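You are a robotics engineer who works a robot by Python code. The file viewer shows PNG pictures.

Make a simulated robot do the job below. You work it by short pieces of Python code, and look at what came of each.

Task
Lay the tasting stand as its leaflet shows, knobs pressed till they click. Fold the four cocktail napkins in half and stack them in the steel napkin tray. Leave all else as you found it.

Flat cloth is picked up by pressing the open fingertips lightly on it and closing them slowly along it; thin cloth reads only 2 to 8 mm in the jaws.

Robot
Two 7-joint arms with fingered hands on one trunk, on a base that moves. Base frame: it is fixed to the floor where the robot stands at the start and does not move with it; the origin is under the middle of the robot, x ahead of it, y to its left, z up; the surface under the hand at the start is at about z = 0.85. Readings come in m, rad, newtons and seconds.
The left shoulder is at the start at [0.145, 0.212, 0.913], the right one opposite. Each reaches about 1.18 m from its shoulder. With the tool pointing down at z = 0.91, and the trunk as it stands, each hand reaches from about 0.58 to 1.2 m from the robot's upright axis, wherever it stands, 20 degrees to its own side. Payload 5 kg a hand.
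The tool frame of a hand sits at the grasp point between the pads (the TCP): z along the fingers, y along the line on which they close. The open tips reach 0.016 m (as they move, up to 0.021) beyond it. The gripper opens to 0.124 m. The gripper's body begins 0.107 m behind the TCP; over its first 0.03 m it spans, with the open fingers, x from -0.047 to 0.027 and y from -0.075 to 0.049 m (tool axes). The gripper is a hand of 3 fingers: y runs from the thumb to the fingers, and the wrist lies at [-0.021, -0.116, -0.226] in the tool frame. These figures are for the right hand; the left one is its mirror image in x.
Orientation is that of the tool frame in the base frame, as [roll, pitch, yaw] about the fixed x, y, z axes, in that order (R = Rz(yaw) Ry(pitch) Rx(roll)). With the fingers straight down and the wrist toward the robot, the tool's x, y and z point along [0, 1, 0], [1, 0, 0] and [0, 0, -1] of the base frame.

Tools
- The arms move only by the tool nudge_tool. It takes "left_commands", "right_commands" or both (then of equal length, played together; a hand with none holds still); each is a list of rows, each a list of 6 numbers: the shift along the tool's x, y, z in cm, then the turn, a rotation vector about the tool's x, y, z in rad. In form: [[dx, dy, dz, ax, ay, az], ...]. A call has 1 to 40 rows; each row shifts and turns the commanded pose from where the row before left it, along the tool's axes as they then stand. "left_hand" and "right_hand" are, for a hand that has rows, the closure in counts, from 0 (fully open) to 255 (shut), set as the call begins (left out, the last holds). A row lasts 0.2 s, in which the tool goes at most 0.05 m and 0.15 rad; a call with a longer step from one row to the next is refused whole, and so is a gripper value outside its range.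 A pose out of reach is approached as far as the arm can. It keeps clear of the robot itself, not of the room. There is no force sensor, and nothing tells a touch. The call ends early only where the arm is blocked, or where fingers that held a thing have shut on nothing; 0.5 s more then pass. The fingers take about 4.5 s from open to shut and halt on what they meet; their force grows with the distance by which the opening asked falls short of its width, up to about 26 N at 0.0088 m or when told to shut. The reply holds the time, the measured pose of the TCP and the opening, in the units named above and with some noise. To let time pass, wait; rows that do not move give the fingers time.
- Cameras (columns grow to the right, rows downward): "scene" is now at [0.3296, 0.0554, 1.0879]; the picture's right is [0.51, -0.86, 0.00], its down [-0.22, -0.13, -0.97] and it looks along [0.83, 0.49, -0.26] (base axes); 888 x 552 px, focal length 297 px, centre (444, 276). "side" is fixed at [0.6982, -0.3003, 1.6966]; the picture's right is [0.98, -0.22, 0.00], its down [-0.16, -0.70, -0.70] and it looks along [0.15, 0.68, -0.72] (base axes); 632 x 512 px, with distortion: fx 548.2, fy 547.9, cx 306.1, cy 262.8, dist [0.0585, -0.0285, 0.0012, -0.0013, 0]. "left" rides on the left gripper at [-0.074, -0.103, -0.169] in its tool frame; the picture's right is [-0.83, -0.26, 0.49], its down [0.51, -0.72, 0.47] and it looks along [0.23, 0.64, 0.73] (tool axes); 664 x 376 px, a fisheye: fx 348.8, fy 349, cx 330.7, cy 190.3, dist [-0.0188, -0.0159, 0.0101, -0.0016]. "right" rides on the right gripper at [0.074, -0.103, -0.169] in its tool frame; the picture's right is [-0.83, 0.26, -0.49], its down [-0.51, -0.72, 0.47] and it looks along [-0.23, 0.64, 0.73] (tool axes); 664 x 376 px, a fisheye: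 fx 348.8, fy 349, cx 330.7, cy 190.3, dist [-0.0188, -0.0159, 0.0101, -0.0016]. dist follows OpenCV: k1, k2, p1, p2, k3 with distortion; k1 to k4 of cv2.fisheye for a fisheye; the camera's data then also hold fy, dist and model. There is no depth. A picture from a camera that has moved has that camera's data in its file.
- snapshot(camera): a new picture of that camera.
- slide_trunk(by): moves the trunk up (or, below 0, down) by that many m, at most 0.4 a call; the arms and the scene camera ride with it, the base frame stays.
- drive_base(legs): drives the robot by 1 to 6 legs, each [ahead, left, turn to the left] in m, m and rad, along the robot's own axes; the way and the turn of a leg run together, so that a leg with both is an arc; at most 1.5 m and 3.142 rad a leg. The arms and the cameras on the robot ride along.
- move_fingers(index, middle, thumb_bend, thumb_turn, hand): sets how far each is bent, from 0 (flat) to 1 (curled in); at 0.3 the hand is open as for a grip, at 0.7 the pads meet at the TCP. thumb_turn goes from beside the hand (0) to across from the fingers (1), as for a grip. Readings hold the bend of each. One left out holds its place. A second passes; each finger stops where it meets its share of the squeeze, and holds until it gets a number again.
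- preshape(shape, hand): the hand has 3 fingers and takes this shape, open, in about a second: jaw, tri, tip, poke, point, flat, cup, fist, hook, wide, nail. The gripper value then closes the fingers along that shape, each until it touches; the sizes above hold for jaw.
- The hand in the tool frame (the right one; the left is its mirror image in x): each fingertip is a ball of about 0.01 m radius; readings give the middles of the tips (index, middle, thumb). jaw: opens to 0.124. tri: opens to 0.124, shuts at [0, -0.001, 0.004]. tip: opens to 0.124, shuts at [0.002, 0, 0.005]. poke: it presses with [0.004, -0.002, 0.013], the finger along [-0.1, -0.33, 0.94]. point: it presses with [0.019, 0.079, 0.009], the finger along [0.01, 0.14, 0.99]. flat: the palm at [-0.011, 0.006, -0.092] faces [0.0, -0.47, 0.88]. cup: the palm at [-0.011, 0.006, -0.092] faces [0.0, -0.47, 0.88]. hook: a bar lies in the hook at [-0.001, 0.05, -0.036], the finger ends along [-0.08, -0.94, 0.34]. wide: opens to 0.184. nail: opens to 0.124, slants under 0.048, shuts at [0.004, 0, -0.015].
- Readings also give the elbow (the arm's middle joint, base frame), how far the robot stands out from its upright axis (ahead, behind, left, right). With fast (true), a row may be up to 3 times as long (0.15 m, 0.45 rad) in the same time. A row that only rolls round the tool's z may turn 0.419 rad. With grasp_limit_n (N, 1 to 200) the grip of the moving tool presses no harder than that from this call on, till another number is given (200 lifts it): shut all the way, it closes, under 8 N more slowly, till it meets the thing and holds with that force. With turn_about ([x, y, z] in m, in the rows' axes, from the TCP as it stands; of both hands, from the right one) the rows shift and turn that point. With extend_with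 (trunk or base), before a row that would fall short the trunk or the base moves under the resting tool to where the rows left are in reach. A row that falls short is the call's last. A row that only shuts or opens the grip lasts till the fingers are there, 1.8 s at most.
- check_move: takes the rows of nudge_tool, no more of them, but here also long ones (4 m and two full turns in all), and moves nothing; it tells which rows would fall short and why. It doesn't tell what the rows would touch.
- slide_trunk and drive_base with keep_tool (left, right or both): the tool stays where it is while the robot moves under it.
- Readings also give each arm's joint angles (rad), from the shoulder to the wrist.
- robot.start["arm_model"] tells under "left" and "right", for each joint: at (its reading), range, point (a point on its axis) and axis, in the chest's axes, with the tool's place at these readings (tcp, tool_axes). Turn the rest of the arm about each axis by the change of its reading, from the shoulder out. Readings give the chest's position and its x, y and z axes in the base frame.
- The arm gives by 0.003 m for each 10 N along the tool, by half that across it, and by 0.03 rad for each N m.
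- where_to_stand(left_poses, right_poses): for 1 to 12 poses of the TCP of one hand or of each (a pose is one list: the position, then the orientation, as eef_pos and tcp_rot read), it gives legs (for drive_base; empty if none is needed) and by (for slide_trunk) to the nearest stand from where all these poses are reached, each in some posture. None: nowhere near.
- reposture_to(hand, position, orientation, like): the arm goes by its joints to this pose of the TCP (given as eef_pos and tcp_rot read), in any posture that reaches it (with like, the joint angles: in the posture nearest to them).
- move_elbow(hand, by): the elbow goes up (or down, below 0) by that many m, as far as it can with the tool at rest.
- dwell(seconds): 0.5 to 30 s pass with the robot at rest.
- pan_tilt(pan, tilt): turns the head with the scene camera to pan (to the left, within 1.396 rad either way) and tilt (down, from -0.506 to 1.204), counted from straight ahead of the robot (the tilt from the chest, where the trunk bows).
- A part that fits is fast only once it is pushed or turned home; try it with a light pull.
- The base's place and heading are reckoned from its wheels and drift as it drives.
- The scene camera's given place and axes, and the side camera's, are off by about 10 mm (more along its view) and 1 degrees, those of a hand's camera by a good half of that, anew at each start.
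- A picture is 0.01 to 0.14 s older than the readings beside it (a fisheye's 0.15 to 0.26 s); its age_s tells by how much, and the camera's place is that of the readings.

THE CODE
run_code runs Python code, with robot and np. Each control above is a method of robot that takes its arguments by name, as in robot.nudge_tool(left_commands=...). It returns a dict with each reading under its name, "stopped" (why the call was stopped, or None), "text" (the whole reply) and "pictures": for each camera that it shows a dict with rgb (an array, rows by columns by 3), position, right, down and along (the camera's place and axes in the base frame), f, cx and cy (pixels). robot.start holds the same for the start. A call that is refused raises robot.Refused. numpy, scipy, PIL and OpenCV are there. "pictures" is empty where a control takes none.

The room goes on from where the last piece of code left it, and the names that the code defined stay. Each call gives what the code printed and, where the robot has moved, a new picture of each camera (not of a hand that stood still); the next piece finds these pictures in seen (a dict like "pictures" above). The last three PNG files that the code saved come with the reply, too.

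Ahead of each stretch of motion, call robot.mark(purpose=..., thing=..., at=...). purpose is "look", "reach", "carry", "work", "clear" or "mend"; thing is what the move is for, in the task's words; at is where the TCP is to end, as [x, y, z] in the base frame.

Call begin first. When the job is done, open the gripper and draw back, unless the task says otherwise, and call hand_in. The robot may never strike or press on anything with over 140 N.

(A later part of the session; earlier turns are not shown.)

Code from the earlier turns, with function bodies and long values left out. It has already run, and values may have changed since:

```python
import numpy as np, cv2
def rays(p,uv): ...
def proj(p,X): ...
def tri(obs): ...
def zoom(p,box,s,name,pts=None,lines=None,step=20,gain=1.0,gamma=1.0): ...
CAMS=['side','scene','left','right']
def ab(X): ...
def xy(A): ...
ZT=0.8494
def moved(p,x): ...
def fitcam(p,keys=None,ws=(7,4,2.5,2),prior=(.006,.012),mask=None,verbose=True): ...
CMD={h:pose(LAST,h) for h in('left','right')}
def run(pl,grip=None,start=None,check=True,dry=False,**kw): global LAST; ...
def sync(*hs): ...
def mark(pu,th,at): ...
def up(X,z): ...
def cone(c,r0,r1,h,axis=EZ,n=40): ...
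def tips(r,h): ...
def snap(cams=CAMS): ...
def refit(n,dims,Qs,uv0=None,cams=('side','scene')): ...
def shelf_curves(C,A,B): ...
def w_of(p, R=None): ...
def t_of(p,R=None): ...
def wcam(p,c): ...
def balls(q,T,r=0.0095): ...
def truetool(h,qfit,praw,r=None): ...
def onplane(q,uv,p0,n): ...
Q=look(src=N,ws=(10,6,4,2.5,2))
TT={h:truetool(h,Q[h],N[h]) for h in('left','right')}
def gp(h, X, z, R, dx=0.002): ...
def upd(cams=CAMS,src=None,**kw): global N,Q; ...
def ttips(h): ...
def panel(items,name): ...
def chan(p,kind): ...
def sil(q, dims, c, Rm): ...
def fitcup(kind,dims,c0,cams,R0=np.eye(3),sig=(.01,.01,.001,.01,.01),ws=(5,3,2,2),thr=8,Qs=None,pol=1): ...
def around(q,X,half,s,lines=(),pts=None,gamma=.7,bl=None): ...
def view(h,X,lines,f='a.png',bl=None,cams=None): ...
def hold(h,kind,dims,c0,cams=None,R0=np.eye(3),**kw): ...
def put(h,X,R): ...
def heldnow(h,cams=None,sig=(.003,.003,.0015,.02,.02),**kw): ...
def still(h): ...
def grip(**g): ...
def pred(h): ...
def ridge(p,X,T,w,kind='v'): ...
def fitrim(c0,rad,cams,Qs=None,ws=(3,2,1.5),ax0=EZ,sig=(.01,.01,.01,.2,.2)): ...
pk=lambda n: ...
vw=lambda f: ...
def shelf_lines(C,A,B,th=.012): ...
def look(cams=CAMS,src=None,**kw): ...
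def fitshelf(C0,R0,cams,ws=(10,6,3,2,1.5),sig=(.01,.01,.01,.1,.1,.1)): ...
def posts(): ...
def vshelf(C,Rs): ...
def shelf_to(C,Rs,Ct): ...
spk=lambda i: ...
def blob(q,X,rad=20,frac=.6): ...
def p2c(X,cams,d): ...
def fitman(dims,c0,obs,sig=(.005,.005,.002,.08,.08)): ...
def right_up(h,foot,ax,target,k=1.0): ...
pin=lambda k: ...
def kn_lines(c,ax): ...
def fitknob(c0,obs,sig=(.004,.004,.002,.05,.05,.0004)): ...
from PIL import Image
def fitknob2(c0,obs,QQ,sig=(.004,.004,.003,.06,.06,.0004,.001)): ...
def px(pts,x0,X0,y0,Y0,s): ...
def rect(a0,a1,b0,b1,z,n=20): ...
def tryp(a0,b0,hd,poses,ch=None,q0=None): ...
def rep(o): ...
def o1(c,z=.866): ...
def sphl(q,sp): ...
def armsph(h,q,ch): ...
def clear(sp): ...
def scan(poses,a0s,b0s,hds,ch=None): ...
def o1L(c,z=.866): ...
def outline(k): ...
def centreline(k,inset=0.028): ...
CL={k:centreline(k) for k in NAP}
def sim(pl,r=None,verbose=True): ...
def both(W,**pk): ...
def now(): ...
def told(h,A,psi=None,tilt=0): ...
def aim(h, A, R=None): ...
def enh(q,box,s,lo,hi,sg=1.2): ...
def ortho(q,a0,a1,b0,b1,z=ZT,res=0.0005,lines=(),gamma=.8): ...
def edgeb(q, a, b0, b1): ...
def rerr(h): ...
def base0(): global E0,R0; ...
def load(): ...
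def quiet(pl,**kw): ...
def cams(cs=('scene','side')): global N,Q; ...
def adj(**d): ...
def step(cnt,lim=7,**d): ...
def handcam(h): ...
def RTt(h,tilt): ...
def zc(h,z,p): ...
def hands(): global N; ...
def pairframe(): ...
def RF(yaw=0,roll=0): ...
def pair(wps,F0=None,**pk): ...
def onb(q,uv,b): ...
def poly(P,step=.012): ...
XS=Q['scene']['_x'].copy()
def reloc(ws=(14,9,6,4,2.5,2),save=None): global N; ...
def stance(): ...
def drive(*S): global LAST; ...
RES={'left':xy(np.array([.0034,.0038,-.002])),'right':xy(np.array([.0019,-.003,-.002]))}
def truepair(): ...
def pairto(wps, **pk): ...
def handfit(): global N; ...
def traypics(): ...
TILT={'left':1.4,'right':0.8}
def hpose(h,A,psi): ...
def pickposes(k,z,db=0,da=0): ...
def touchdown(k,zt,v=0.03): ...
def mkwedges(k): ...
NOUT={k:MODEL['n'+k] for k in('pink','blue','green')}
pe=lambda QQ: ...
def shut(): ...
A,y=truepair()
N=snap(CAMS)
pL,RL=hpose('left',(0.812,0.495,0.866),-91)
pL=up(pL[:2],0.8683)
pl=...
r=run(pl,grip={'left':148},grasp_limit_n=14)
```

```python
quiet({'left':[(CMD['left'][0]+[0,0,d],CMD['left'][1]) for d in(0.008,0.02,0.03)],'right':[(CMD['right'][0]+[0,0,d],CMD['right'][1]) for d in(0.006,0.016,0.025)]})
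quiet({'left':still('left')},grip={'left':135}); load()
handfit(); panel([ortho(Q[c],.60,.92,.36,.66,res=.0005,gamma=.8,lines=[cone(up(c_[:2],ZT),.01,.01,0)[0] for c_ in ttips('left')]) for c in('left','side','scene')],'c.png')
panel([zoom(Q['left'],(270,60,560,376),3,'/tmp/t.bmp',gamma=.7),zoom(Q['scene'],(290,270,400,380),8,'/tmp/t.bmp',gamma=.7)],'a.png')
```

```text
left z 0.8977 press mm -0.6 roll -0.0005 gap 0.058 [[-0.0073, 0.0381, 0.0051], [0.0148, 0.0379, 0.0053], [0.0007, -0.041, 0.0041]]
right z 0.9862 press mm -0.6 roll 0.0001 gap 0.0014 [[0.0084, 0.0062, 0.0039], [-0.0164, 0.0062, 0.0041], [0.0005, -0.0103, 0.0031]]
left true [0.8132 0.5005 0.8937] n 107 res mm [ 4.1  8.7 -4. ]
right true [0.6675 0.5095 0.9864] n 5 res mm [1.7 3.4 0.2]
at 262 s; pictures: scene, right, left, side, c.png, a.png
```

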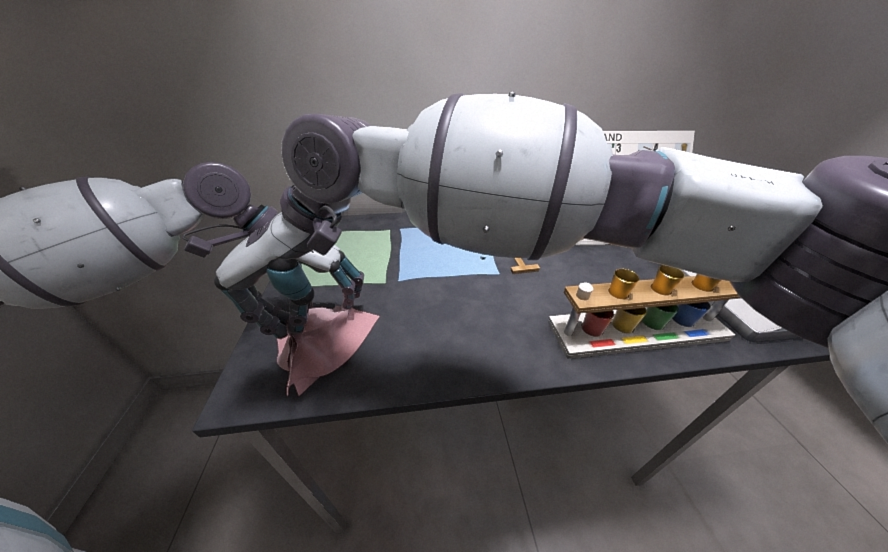

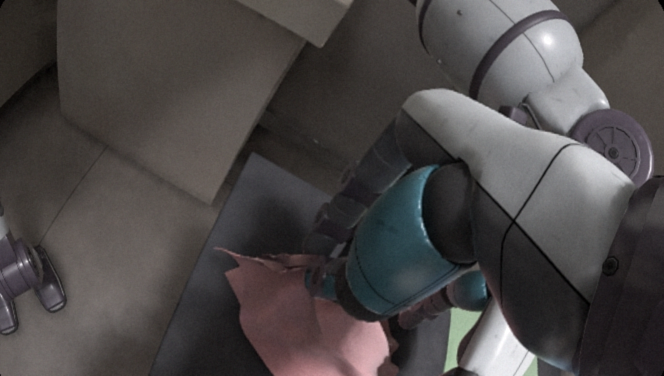

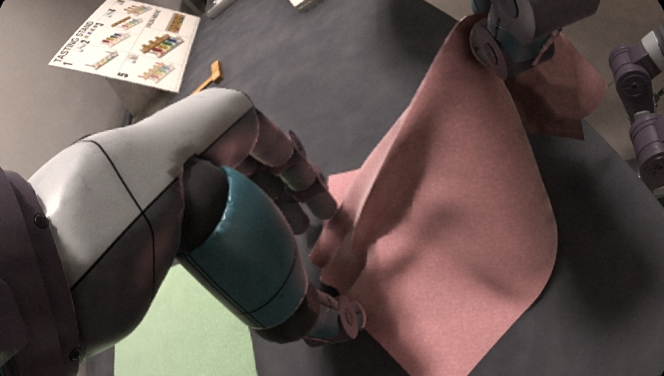

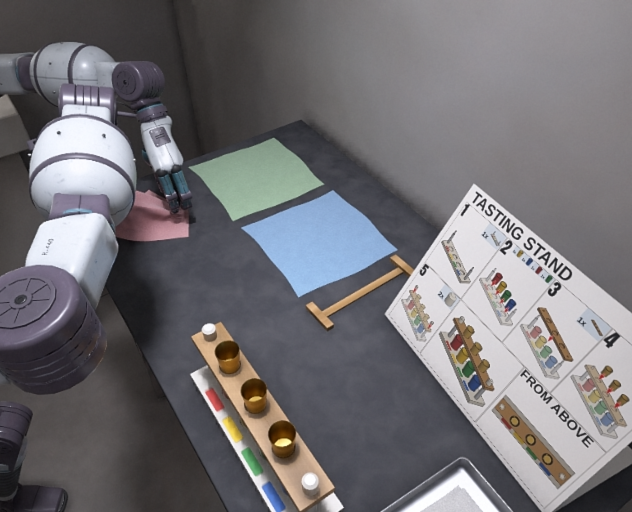

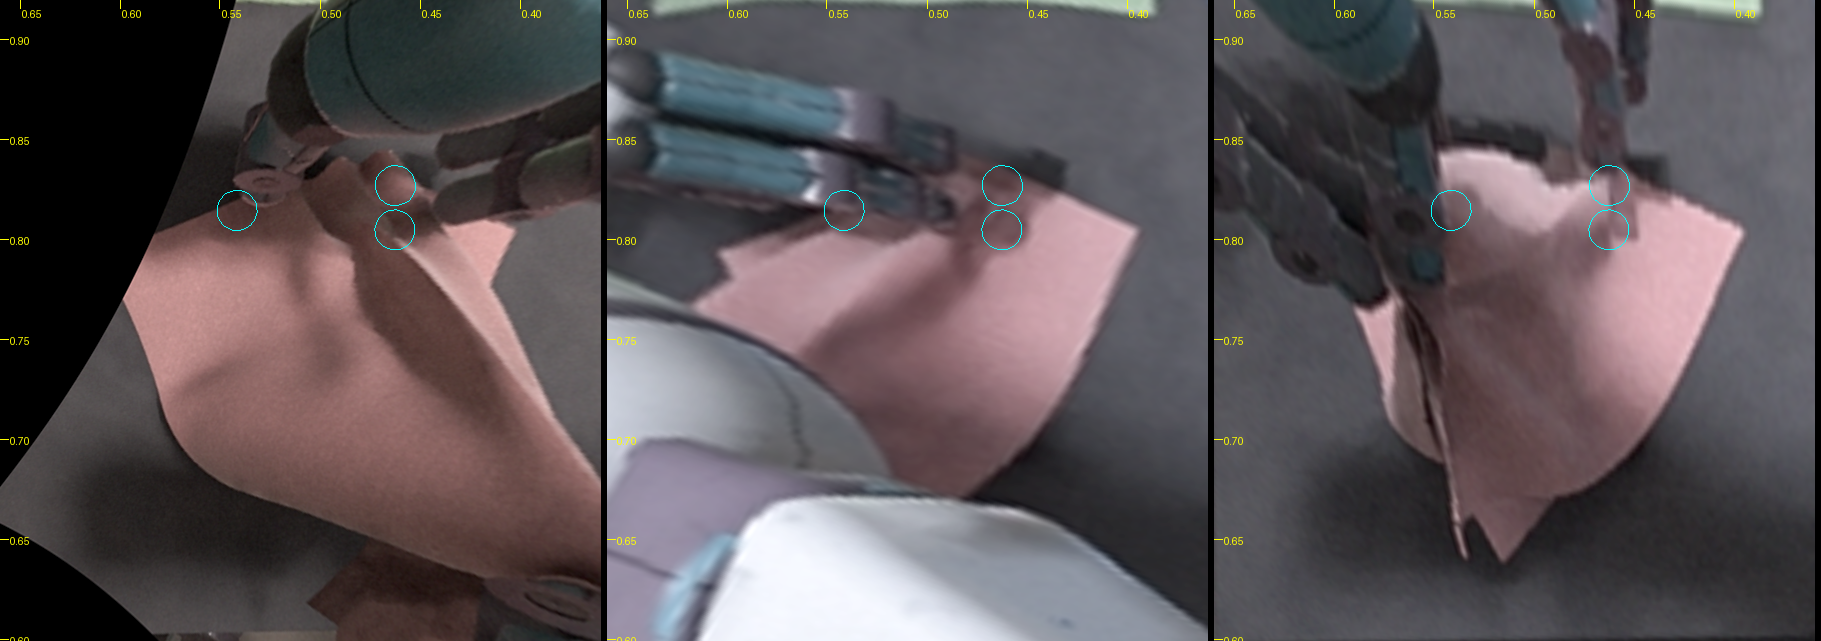

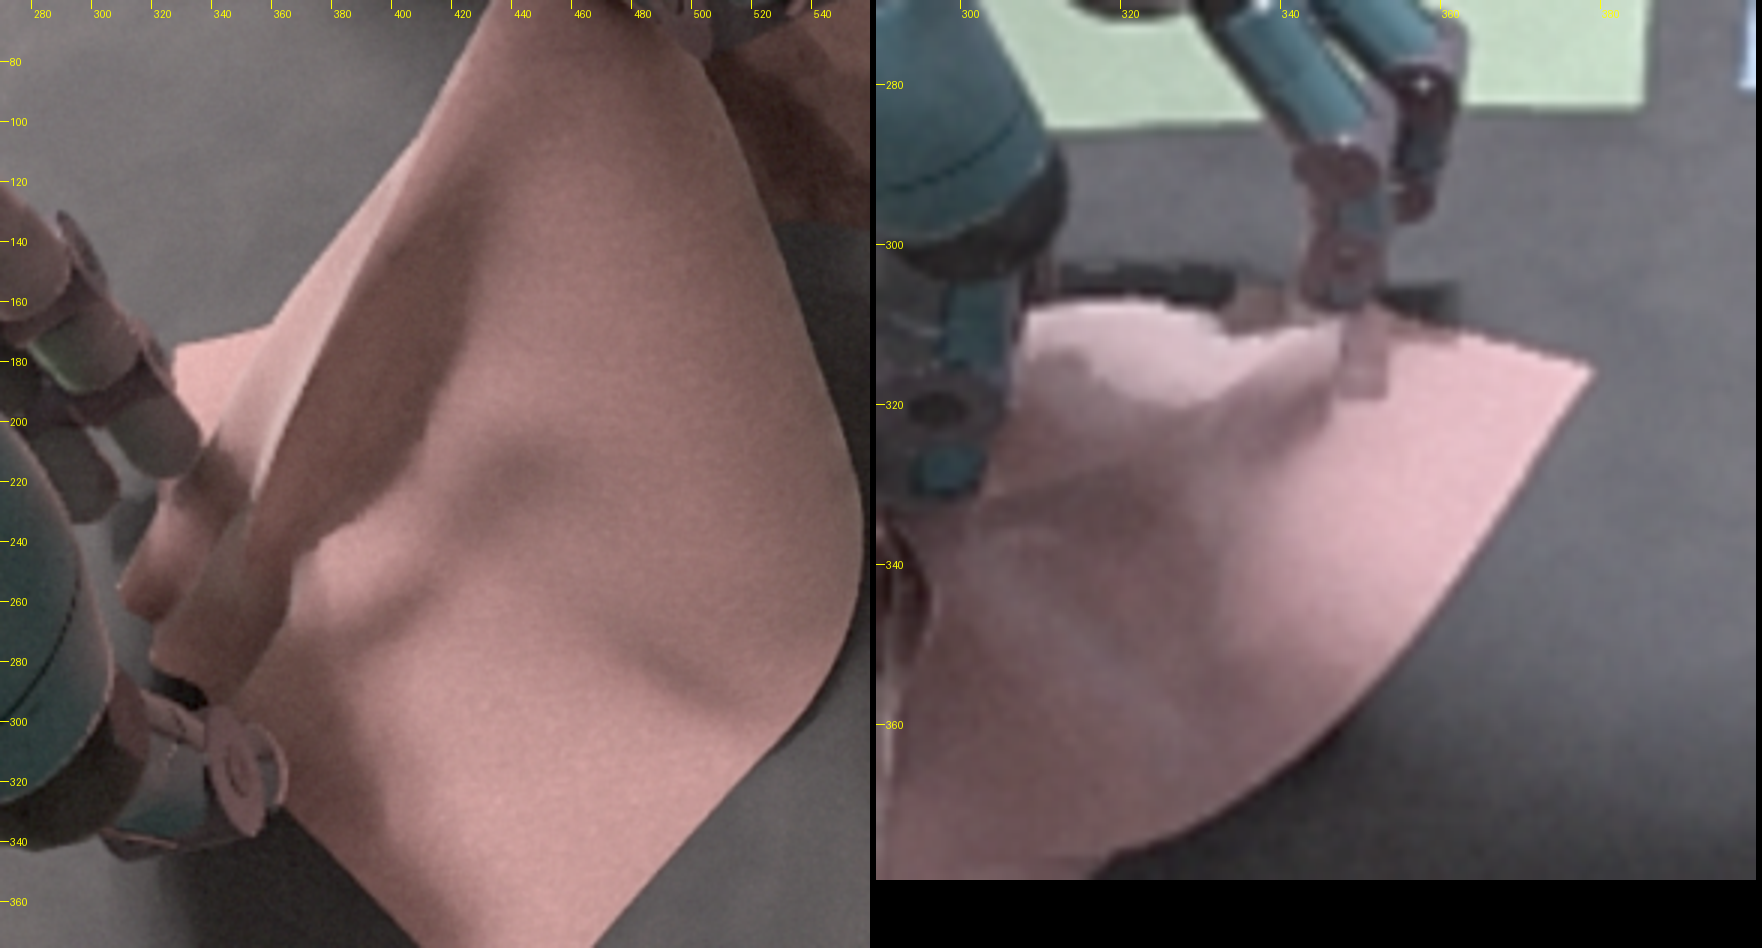

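```python
pL=CMD['left'][0]+xy(np.array([-0.011,-0.0125,0])); pL=up(pL[:2],0.8735)
mark('mend','pink napkin: pinch the standing ridge',pL)
r=quiet(both({'left':[(pL+[0,0,0.018],CMD['left'][1],0.005),(pL,CMD['left'][1])]},v=0.007),grip={'left':186},grasp_limit_n=14); load()
N1=snap(('left',))
r=quiet({'left':still('left')*8},grip={'left':255},grasp_limit_n=10); load()
if r['stopped']: sync(); base0()
handfit()
panel([zoom(N1['left'],(270,130,480,340),4,'/tmp/t.bmp',gamma=.6),zoom(Q['left'],(270,130,480,340),4,'/tmp/t.bmp',gamma=.6)],'a.png')
panel([ortho(Q[c],.60,.92,.36,.66,res=.0005,gamma=.8,lines=[cone(up(c_[:2],ZT),.01,.01,0)[0] for c_ in ttips('left')]) for c in('left','side','scene')],'c.png')
```

```text
left z 0.8739 press mm 0.4 roll -0.0005 gap 0.0332 [[-0.0083, 0.0251, 0.0051], [0.0153, 0.0277, 0.0045], [-0.0003, -0.0268, 0.0039]]
right z 0.9862 press mm -0.6 roll 0.0001 gap 0.0014 [[0.0084, 0.0062, 0.0039], [-0.0164, 0.0062, 0.0041], [0.0005, -0.0103, 0.0031]]
left z 0.8735 press mm 0.0 roll -0.0005 gap 0.0 [[-0.008, 0.0081, 0.006], [0.0156, 0.0048, 0.005], [-0.0002, -0.0089, 0.004]]
right z 0.9861 press mm -0.7 roll 0.0001 gap 0.0014 [[0.0084, 0.0062, 0.0039], [-0.0164, 0.0062, 0.0041], [-0.0001, -0.0119, 0.0029]]
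left true [0.8008 0.4868 0.8677] n 100 res mm [ 3.   8.2 -5.8]
right true [0.6677 0.5044 0.9853] n 8 res mm [ 1.9 -1.8 -0.8]
at 268 s; pictures: scene, left, side, a.png, c.png
```

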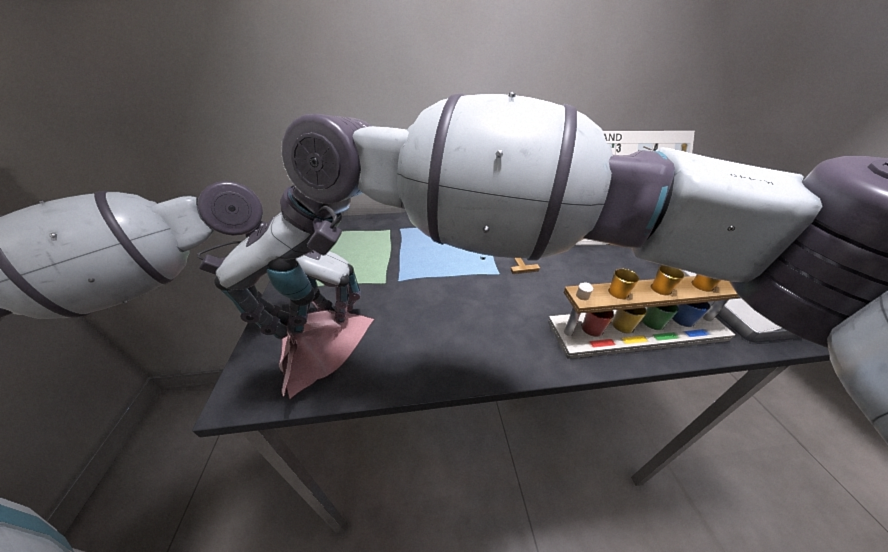

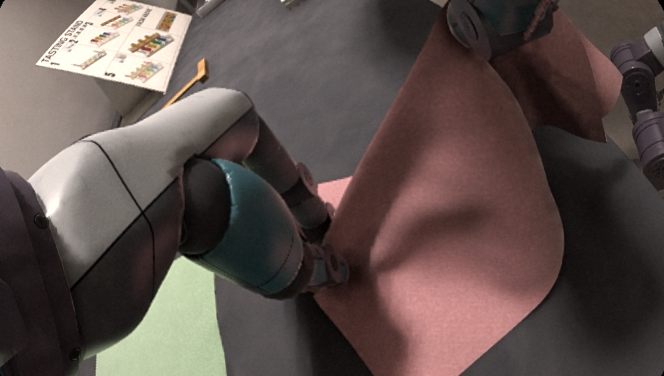

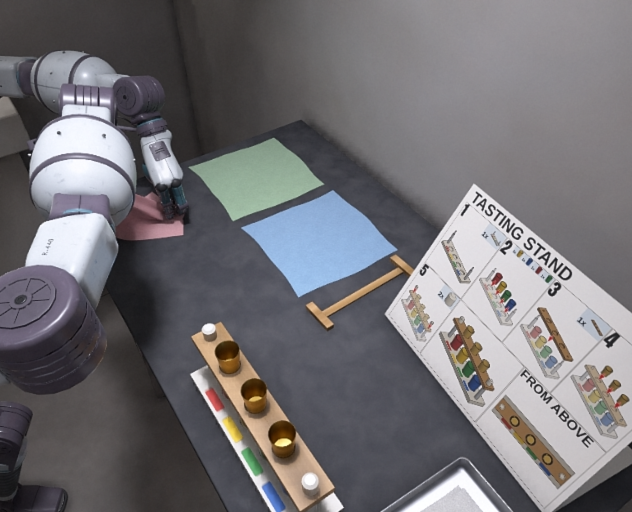

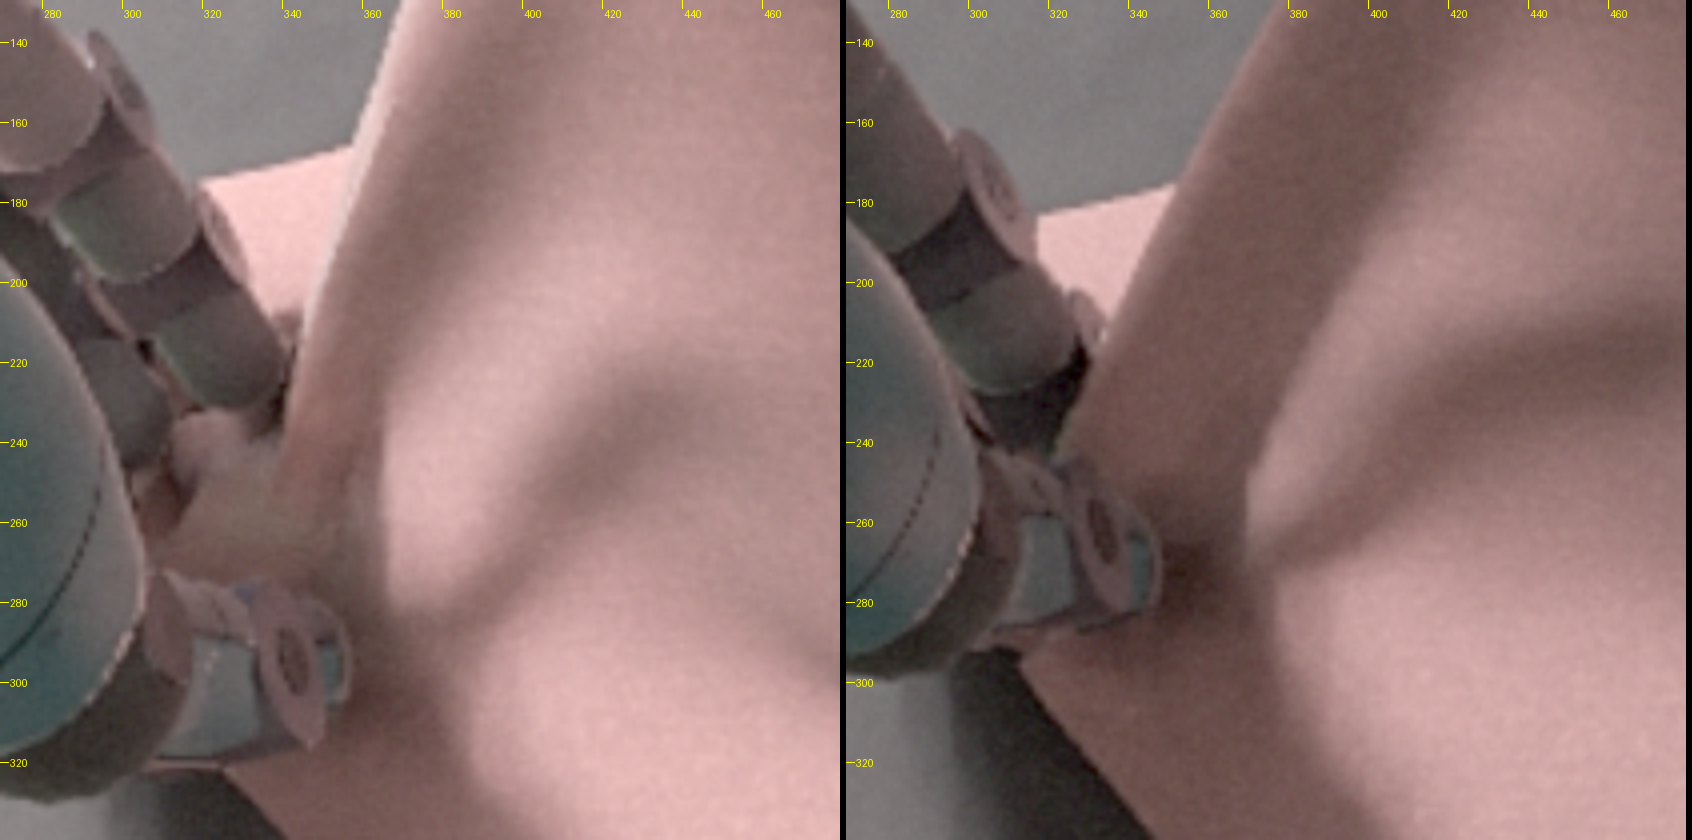

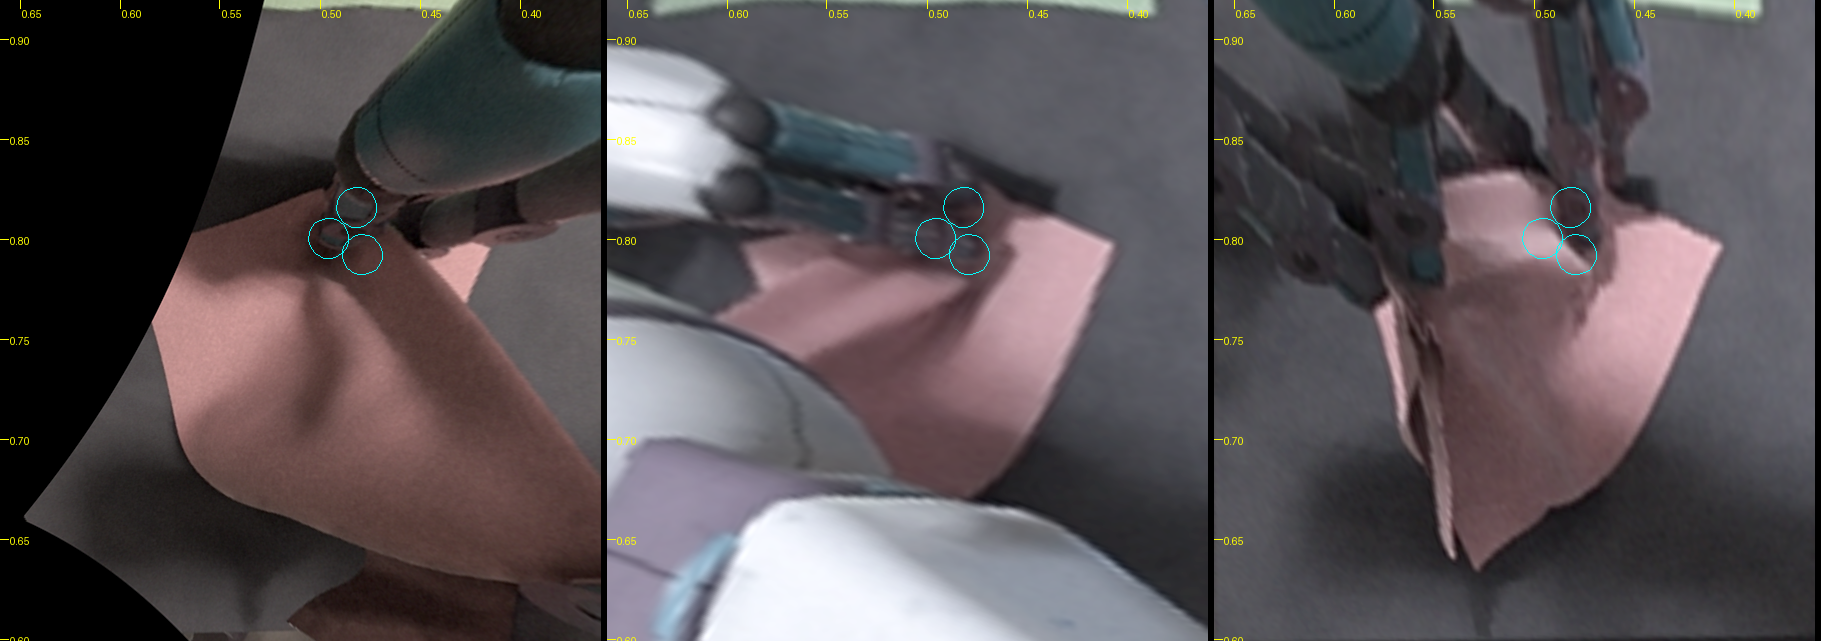

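```python
r=quiet({'left':still('left')*2},grip={'left':255},grasp_limit_n=14)
if r['stopped']: sync()
pR,RR=CMD['right']; pL,RL=CMD['left']
pR2=pR+[0,0,0.03]; pL2=up((pR2+xy(np.array([0.1895,-0.0135,0])))[:2],pR2[2]+0.001)
mid=pL+xy(np.array([0.028,0.003,0.06]))
pl=both({'left':[(mid,RL,0.04),(pL2,RL)],'right':[(pR2,RR)]},v=0.016,up=4)
print([round(float(np.linalg.norm(a[0]-b[0])),3) for a,b in zip(pl['left'],pl['right'])])
mark('work','pink napkin: lift it by the centre line so it folds',pR2)
r=run(pl)
if r['stopped']: sync()
handfit()
panel([zoom(Q['scene'],(260,230,400,400),5,'/tmp/t.bmp',gamma=.6),zoom(Q['side'],(110,120,240,250),6,'/tmp/t.bmp',gamma=.7)],'a.png')
```

```text
[0.175, 0.175, 0.174, 0.173, 0.173, 0.173, 0.174, 0.176, 0.178, 0.181, 0.184, 0.187, 0.189, 0.19]
left n 14 t 272.8 at [0.8617 0.4946 1.0179] err mm [-0.1  0.3  0.1] rot [ 0.002 -0.002 -0.003] gap 0.0 elbow [0.6  0.93 1.13] q [0.01, 1.454, 0.791, 1.941, 1.976, -1.316, -0.689]
right n 14 t 272.8 at [0.6747 0.5087 1.0164] err mm [ 2.5  0.9 -0.4] rot [ 0.002 -0.     0.   ] gap 0.0016 elbow [ 0.5  -0.01  1.22] q [2.239, -0.091, -1.51, 1.728, 1.92, -0.984, -0.393]
left true [0.8556 0.4981 1.0167] n 215 res mm [ 0.7  2.6 -1.2]
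right true [0.6689 0.5036 1.016 ] n 16 res mm [ 1.2 -2.6 -0.4]
at 273 s; pictures: scene, right, left, side, a.png
```

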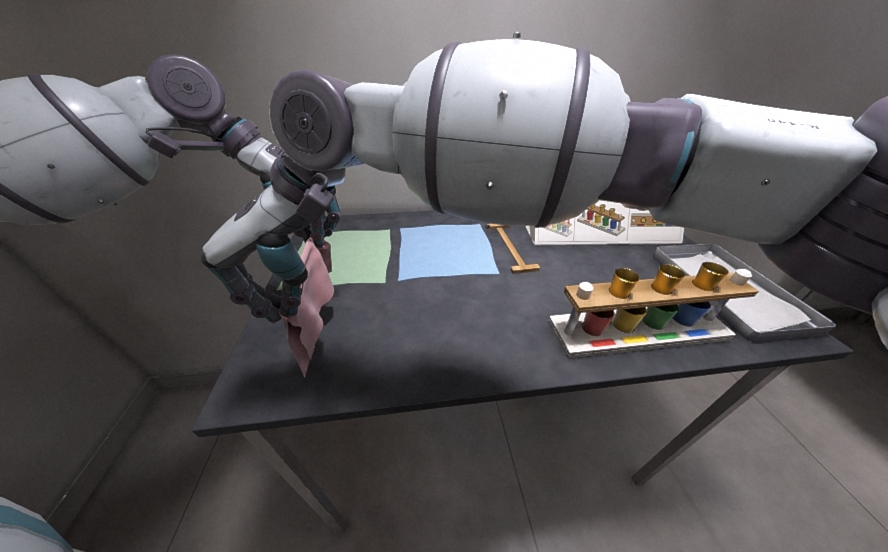

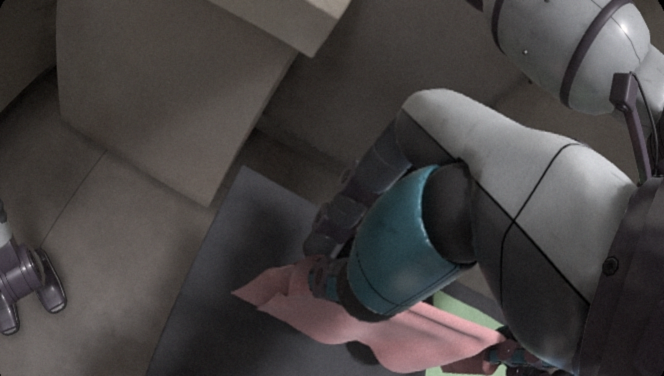

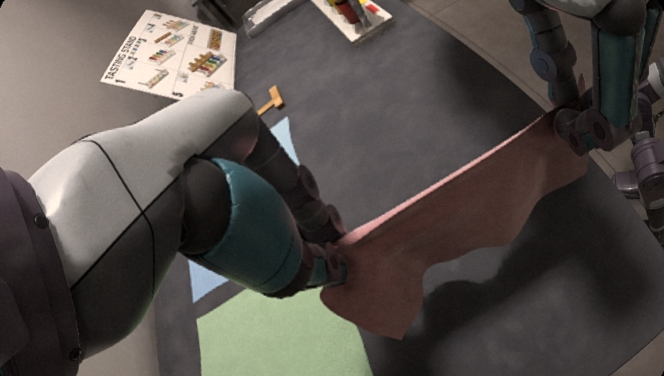

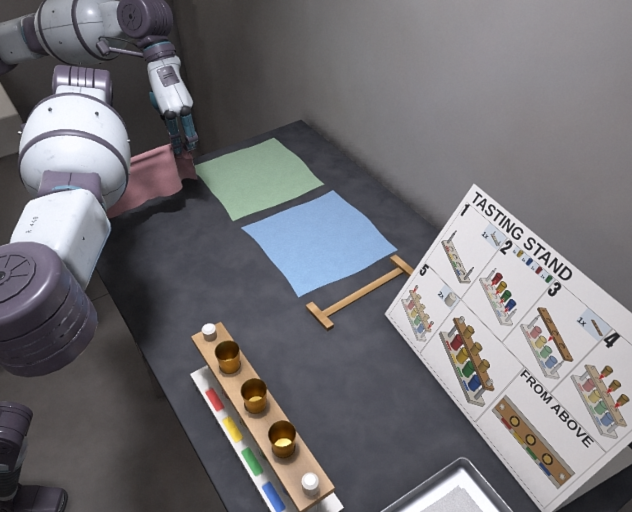

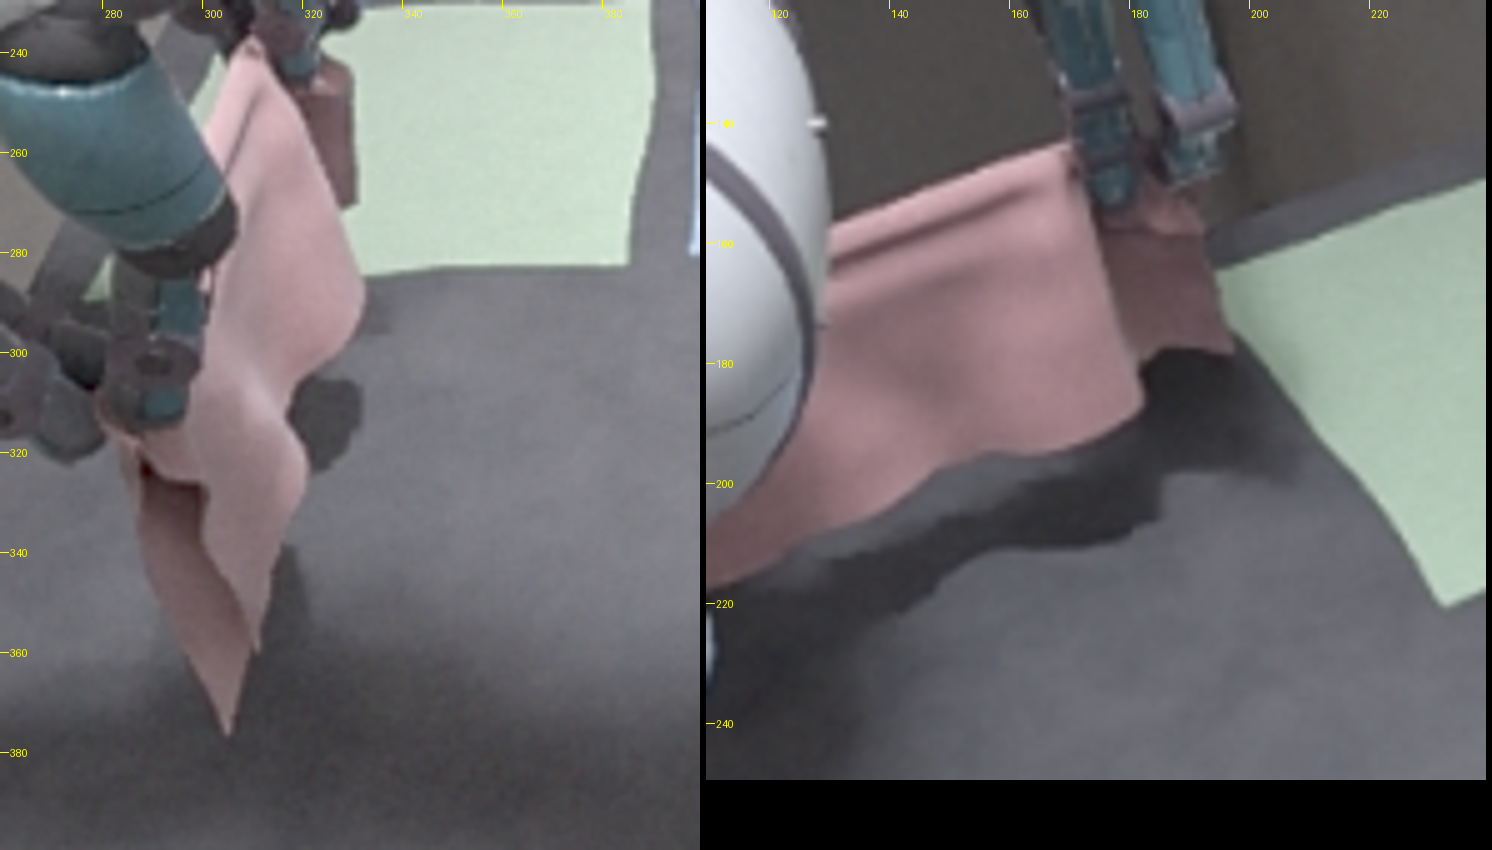

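```python
print(RES,TILT,CL,stance(),truepair())
```

```text
{'left': array([ 0.0029,  0.0047, -0.0025]), 'right': array([ 0.0028, -0.0022, -0.002 ])} {'left': 0.7, 'right': 0.8} {'white': (array([0.6703, 0.2261]), array([0.8679, 0.2211])), 'blue': (array([0.9532, 0.2305]), array([1.1489, 0.2253])), 'green': (array([0.946 , 0.5101]), array([1.1445, 0.5052])), 'pink': (array([0.6672, 0.5054]), array([0.8644, 0.5001]))} [  0.1196   0.4075 -34.4496] (array([0.7632, 0.5005, 1.0151]), np.float64(-0.9951664528405756))
at 273 s; pictures: none, as the robot has not moved
```

```python
handfit()
Image.fromarray(N['scene']['rgb']).save('s.png')
panel([N['left']['rgb'],N['right']['rgb']],'h.png')
panel([around(Q['side'],xy(np.array([.77,.5,.95])),110,4),around(Q['scene'],xy(np.array([.77,.5,.95])),110,4)],'a.png')
```

```text
left true [0.8558 0.4981 1.0169] n 218 res mm [ 0.9  2.5 -1. ]
right true [0.6691 0.5035 1.0161] n 16 res mm [ 1.4 -2.6 -0.3]
at 273 s; pictures: s.png, h.png, a.png
```

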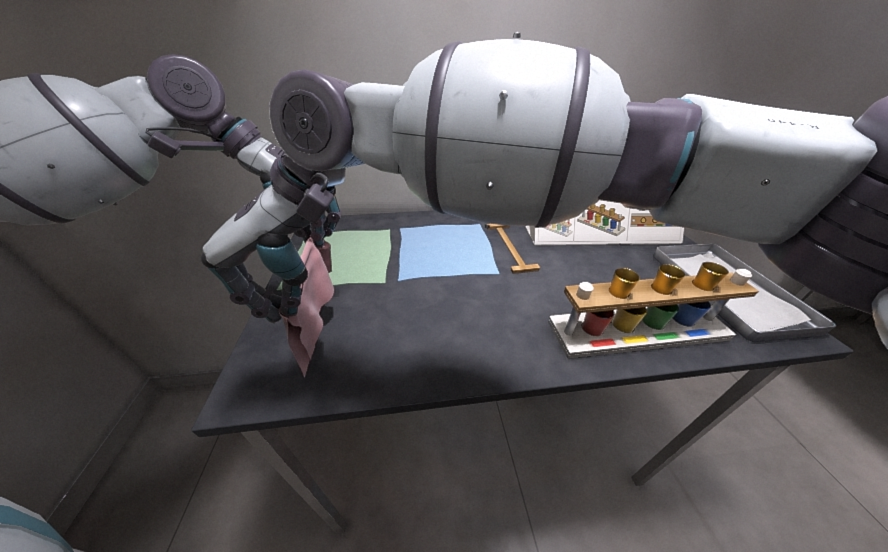

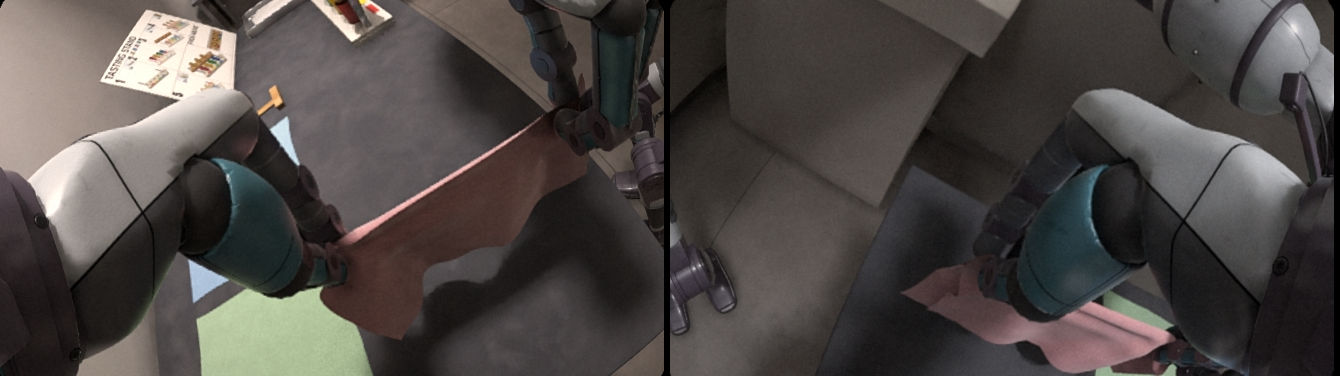

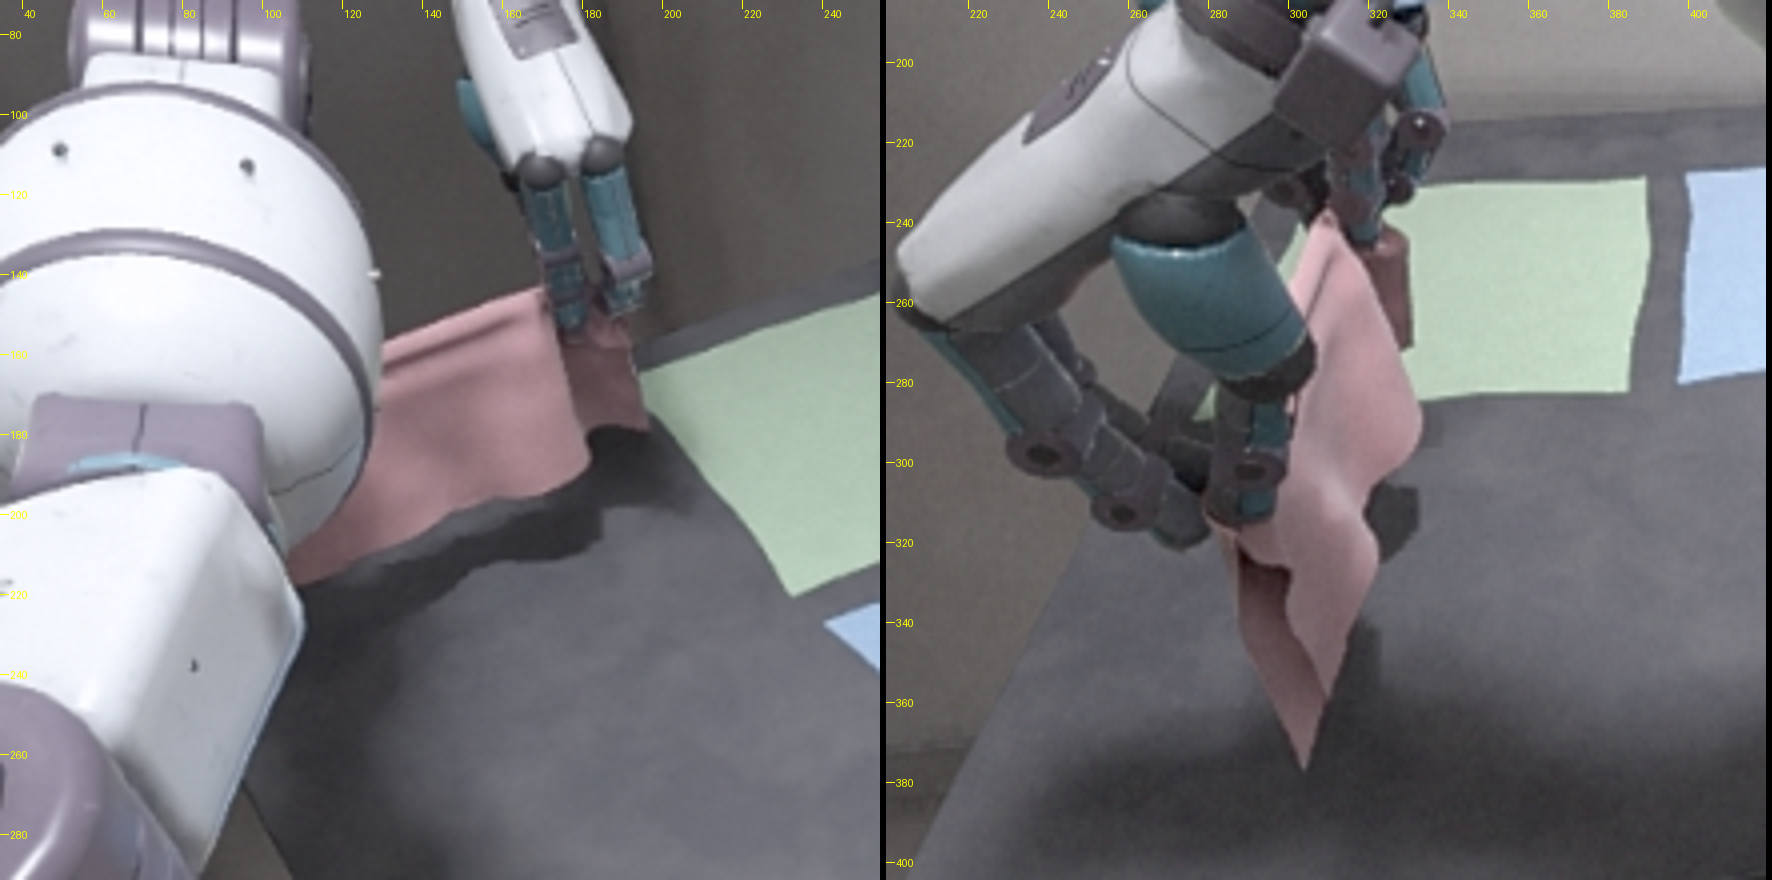

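```python
X,e=tri([(Q['scene'],(330.7,271.3)),(Q['side'],(196.0,179.0))]); print('far right',ab(X),e,'dist to left tcp',np.linalg.norm(X-TT['left'][0]))
X,e=tri([(Q['scene'],(304,377)),(handcam('right'),(231,293))]); print('near left',ab(X),e,np.linalg.norm(X-TT['right'][0]))
X,e=tri([(Q['scene'],(304,377)),(Q['left'],(587,172))]); print('near left',ab(X),e,np.linalg.norm(X-TT['right'][0]))
for b in (.48,.49,.5,.51,.52,.53): print(b,onb(Q['left'],[(403,339)],b),onb(Q['scene'],[(309,360)],b))
panel([zoom(N['left'],(290,200,460,370),5,'/tmp/t.bmp',gamma=.6),zoom(N['right'],(210,220,530,376),3.5,'/tmp/t.bmp',gamma=.6)],'a.png')
```

```text
far right [0.8812 0.492  0.9158] [array([0.1, 0.1]), array([ 0. , -0.1])] dist to left tcp 0.10446025972146515
near left [0.6412 0.4944 0.8946] [array([-0.1,  0. ]), array([-0. ,  0.2])] 0.1250172825594321
near left [0.6401 0.4951 0.895 ] [array([-0.9,  0.5]), array([-1.2, -0.4])] 0.12475284775125756
0.48 [[0.9289 0.48   0.6453]] [[0.6486 0.48   0.9256]]
0.49 [[0.9174 0.49   0.6881]] [[0.6655 0.49   0.9035]]
0.5 [[0.9059 0.5    0.731 ]] [[0.6825 0.5    0.8815]]
0.51 [[0.8944 0.51   0.7738]] [[0.6994 0.51   0.8594]]
0.52 [[0.8829 0.52   0.8167]] [[0.7163 0.52   0.8373]]
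0.53 [[0.8714 0.53   0.8595]] [[0.7333 0.53   0.8152]]
at 273 s; pictures: a.png
```

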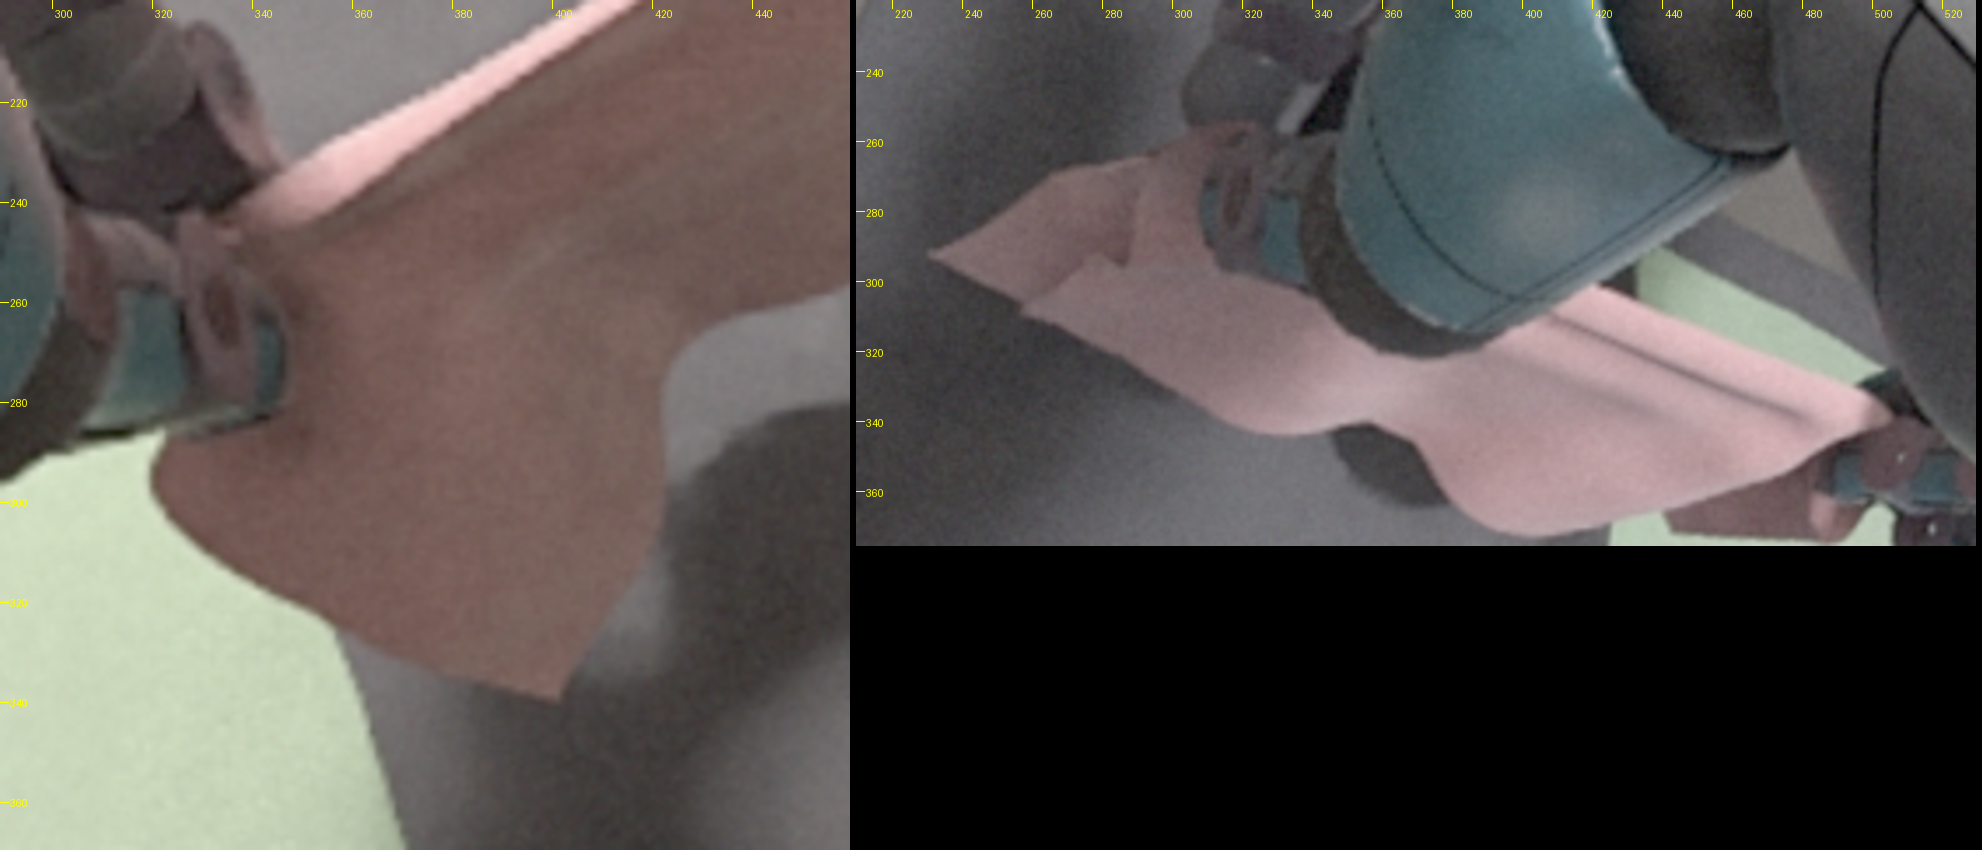

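```python
X,e=tri([(Q['scene'],(309.3,360)),(handcam('right'),(257,309.5))]); print('near right',ab(X),e,np.linalg.norm(X-TT['right'][0]))
for k in NOUT:
    O=ab(NOUT[k][0]); print(k,O.min(0),O.max(0),np.ptp(O,axis=0))
# ridge
for u in [(175,143),(165,143.5),(150,149.5),(130,158)]:
    print('side ridge',[np.round(onb(Q['side'],[u],b)[0],4) for b in(.498,.503)])
for u in [(345,237),(400,204),(450,173),(500,142),(540,118)]:
    print('left ridge',[np.round(onb(Q['left'],[u],b)[0],4) for b in(.498,.503)])
r=rays(Q['left'],np.array([(401.5,339.)]))[0]; o=Q['left']['position']
for t in np.arange(.26,.36,.01): X=o+r*t; print(ab(X),round(np.linalg.norm(X-TT['left'][0]),4),proj(Q['scene'],X),proj(Q['side'],X))
panel([zoom(N['scene'],(270,220,350,390),6,'/tmp/t.bmp',gamma=.7),zoom(N['left'],(300,80,664,376),3.2,'/tmp/t.bmp',gamma=.6)],'a.png')
```

```text
near right [0.666  0.4891 0.9029] [array([ 0.5, -0.1]), array([ 0.1, -0.8])] 0.11413240961952764
pink [0.6332 0.3737 0.8494] [0.893  0.6314 0.8494] [0.2598 0.2576 0.    ]
blue [0.9177 0.0989 0.8494] [1.178  0.357  0.8494] [0.2604 0.2581 0.    ]
green [0.8909 0.3794 0.8494] [1.1732 0.6365 0.8494] [0.2824 0.2571 0.    ]
side ridge [array([0.8531, 0.498 , 1.0197]), array([0.8545, 0.503 , 1.0164])]
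side ridge [array([0.8316, 0.498 , 1.0263]), array([0.833, 0.503, 1.023])]
side ridge [array([0.7974, 0.498 , 1.0239]), array([0.7987, 0.503 , 1.0206])]
side ridge [array([0.7527, 0.498 , 1.0196]), array([0.7537, 0.503 , 1.0163])]
left ridge [array([0.837 , 0.498 , 1.0231]), array([0.8345, 0.503 , 1.0307])]
left ridge [array([0.7992, 0.498 , 1.0234]), array([0.7984, 0.503 , 1.031 ])]
left ridge [array([0.7656, 0.498 , 1.0235]), array([0.7663, 0.503 , 1.0311])]
left ridge [array([0.7304, 0.498 , 1.0225]), array([0.7328, 0.503 , 1.0302])]
left ridge [array([0.6992, 0.498 , 1.0201]), array([0.703 , 0.503 , 1.0279])]
[0.8494 0.5495 0.9451] 0.0885 [[294.2414 271.4339]] [[170.7222 160.5381]]
[0.852  0.5473 0.9357] 0.095 [[297.238  274.2971]] [[172.9376 164.0225]]
[0.8546 0.545  0.9263] 0.1021 [[300.154  277.0832]] [[175.1293 167.4704]]
[0.8571 0.5428 0.9169] 0.1096 [[302.9926 279.7954]] [[177.2977 170.8824]]
[0.8597 0.5406 0.9075] 0.1175 [[305.7569 282.4366]] [[179.4433 174.2591]]
[0.8623 0.5384 0.8981] 0.1257 [[308.4496 285.0095]] [[181.5663 177.601 ]]
[0.8648 0.5362 0.8886] 0.1341 [[311.0737 287.5167]] [[183.6672 180.9087]]
[0.8674 0.534  0.8792] 0.1427 [[313.6316 289.9607]] [[185.7463 184.1829]]
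[0.87   0.5318 0.8698] 0.1515 [[316.1258 292.3438]] [[187.8039 187.424 ]]
[0.8725 0.5295 0.8604] 0.1605 [[318.5587 294.6684]] [[189.8405 190.6326]]
at 273 s; pictures: a.png
```

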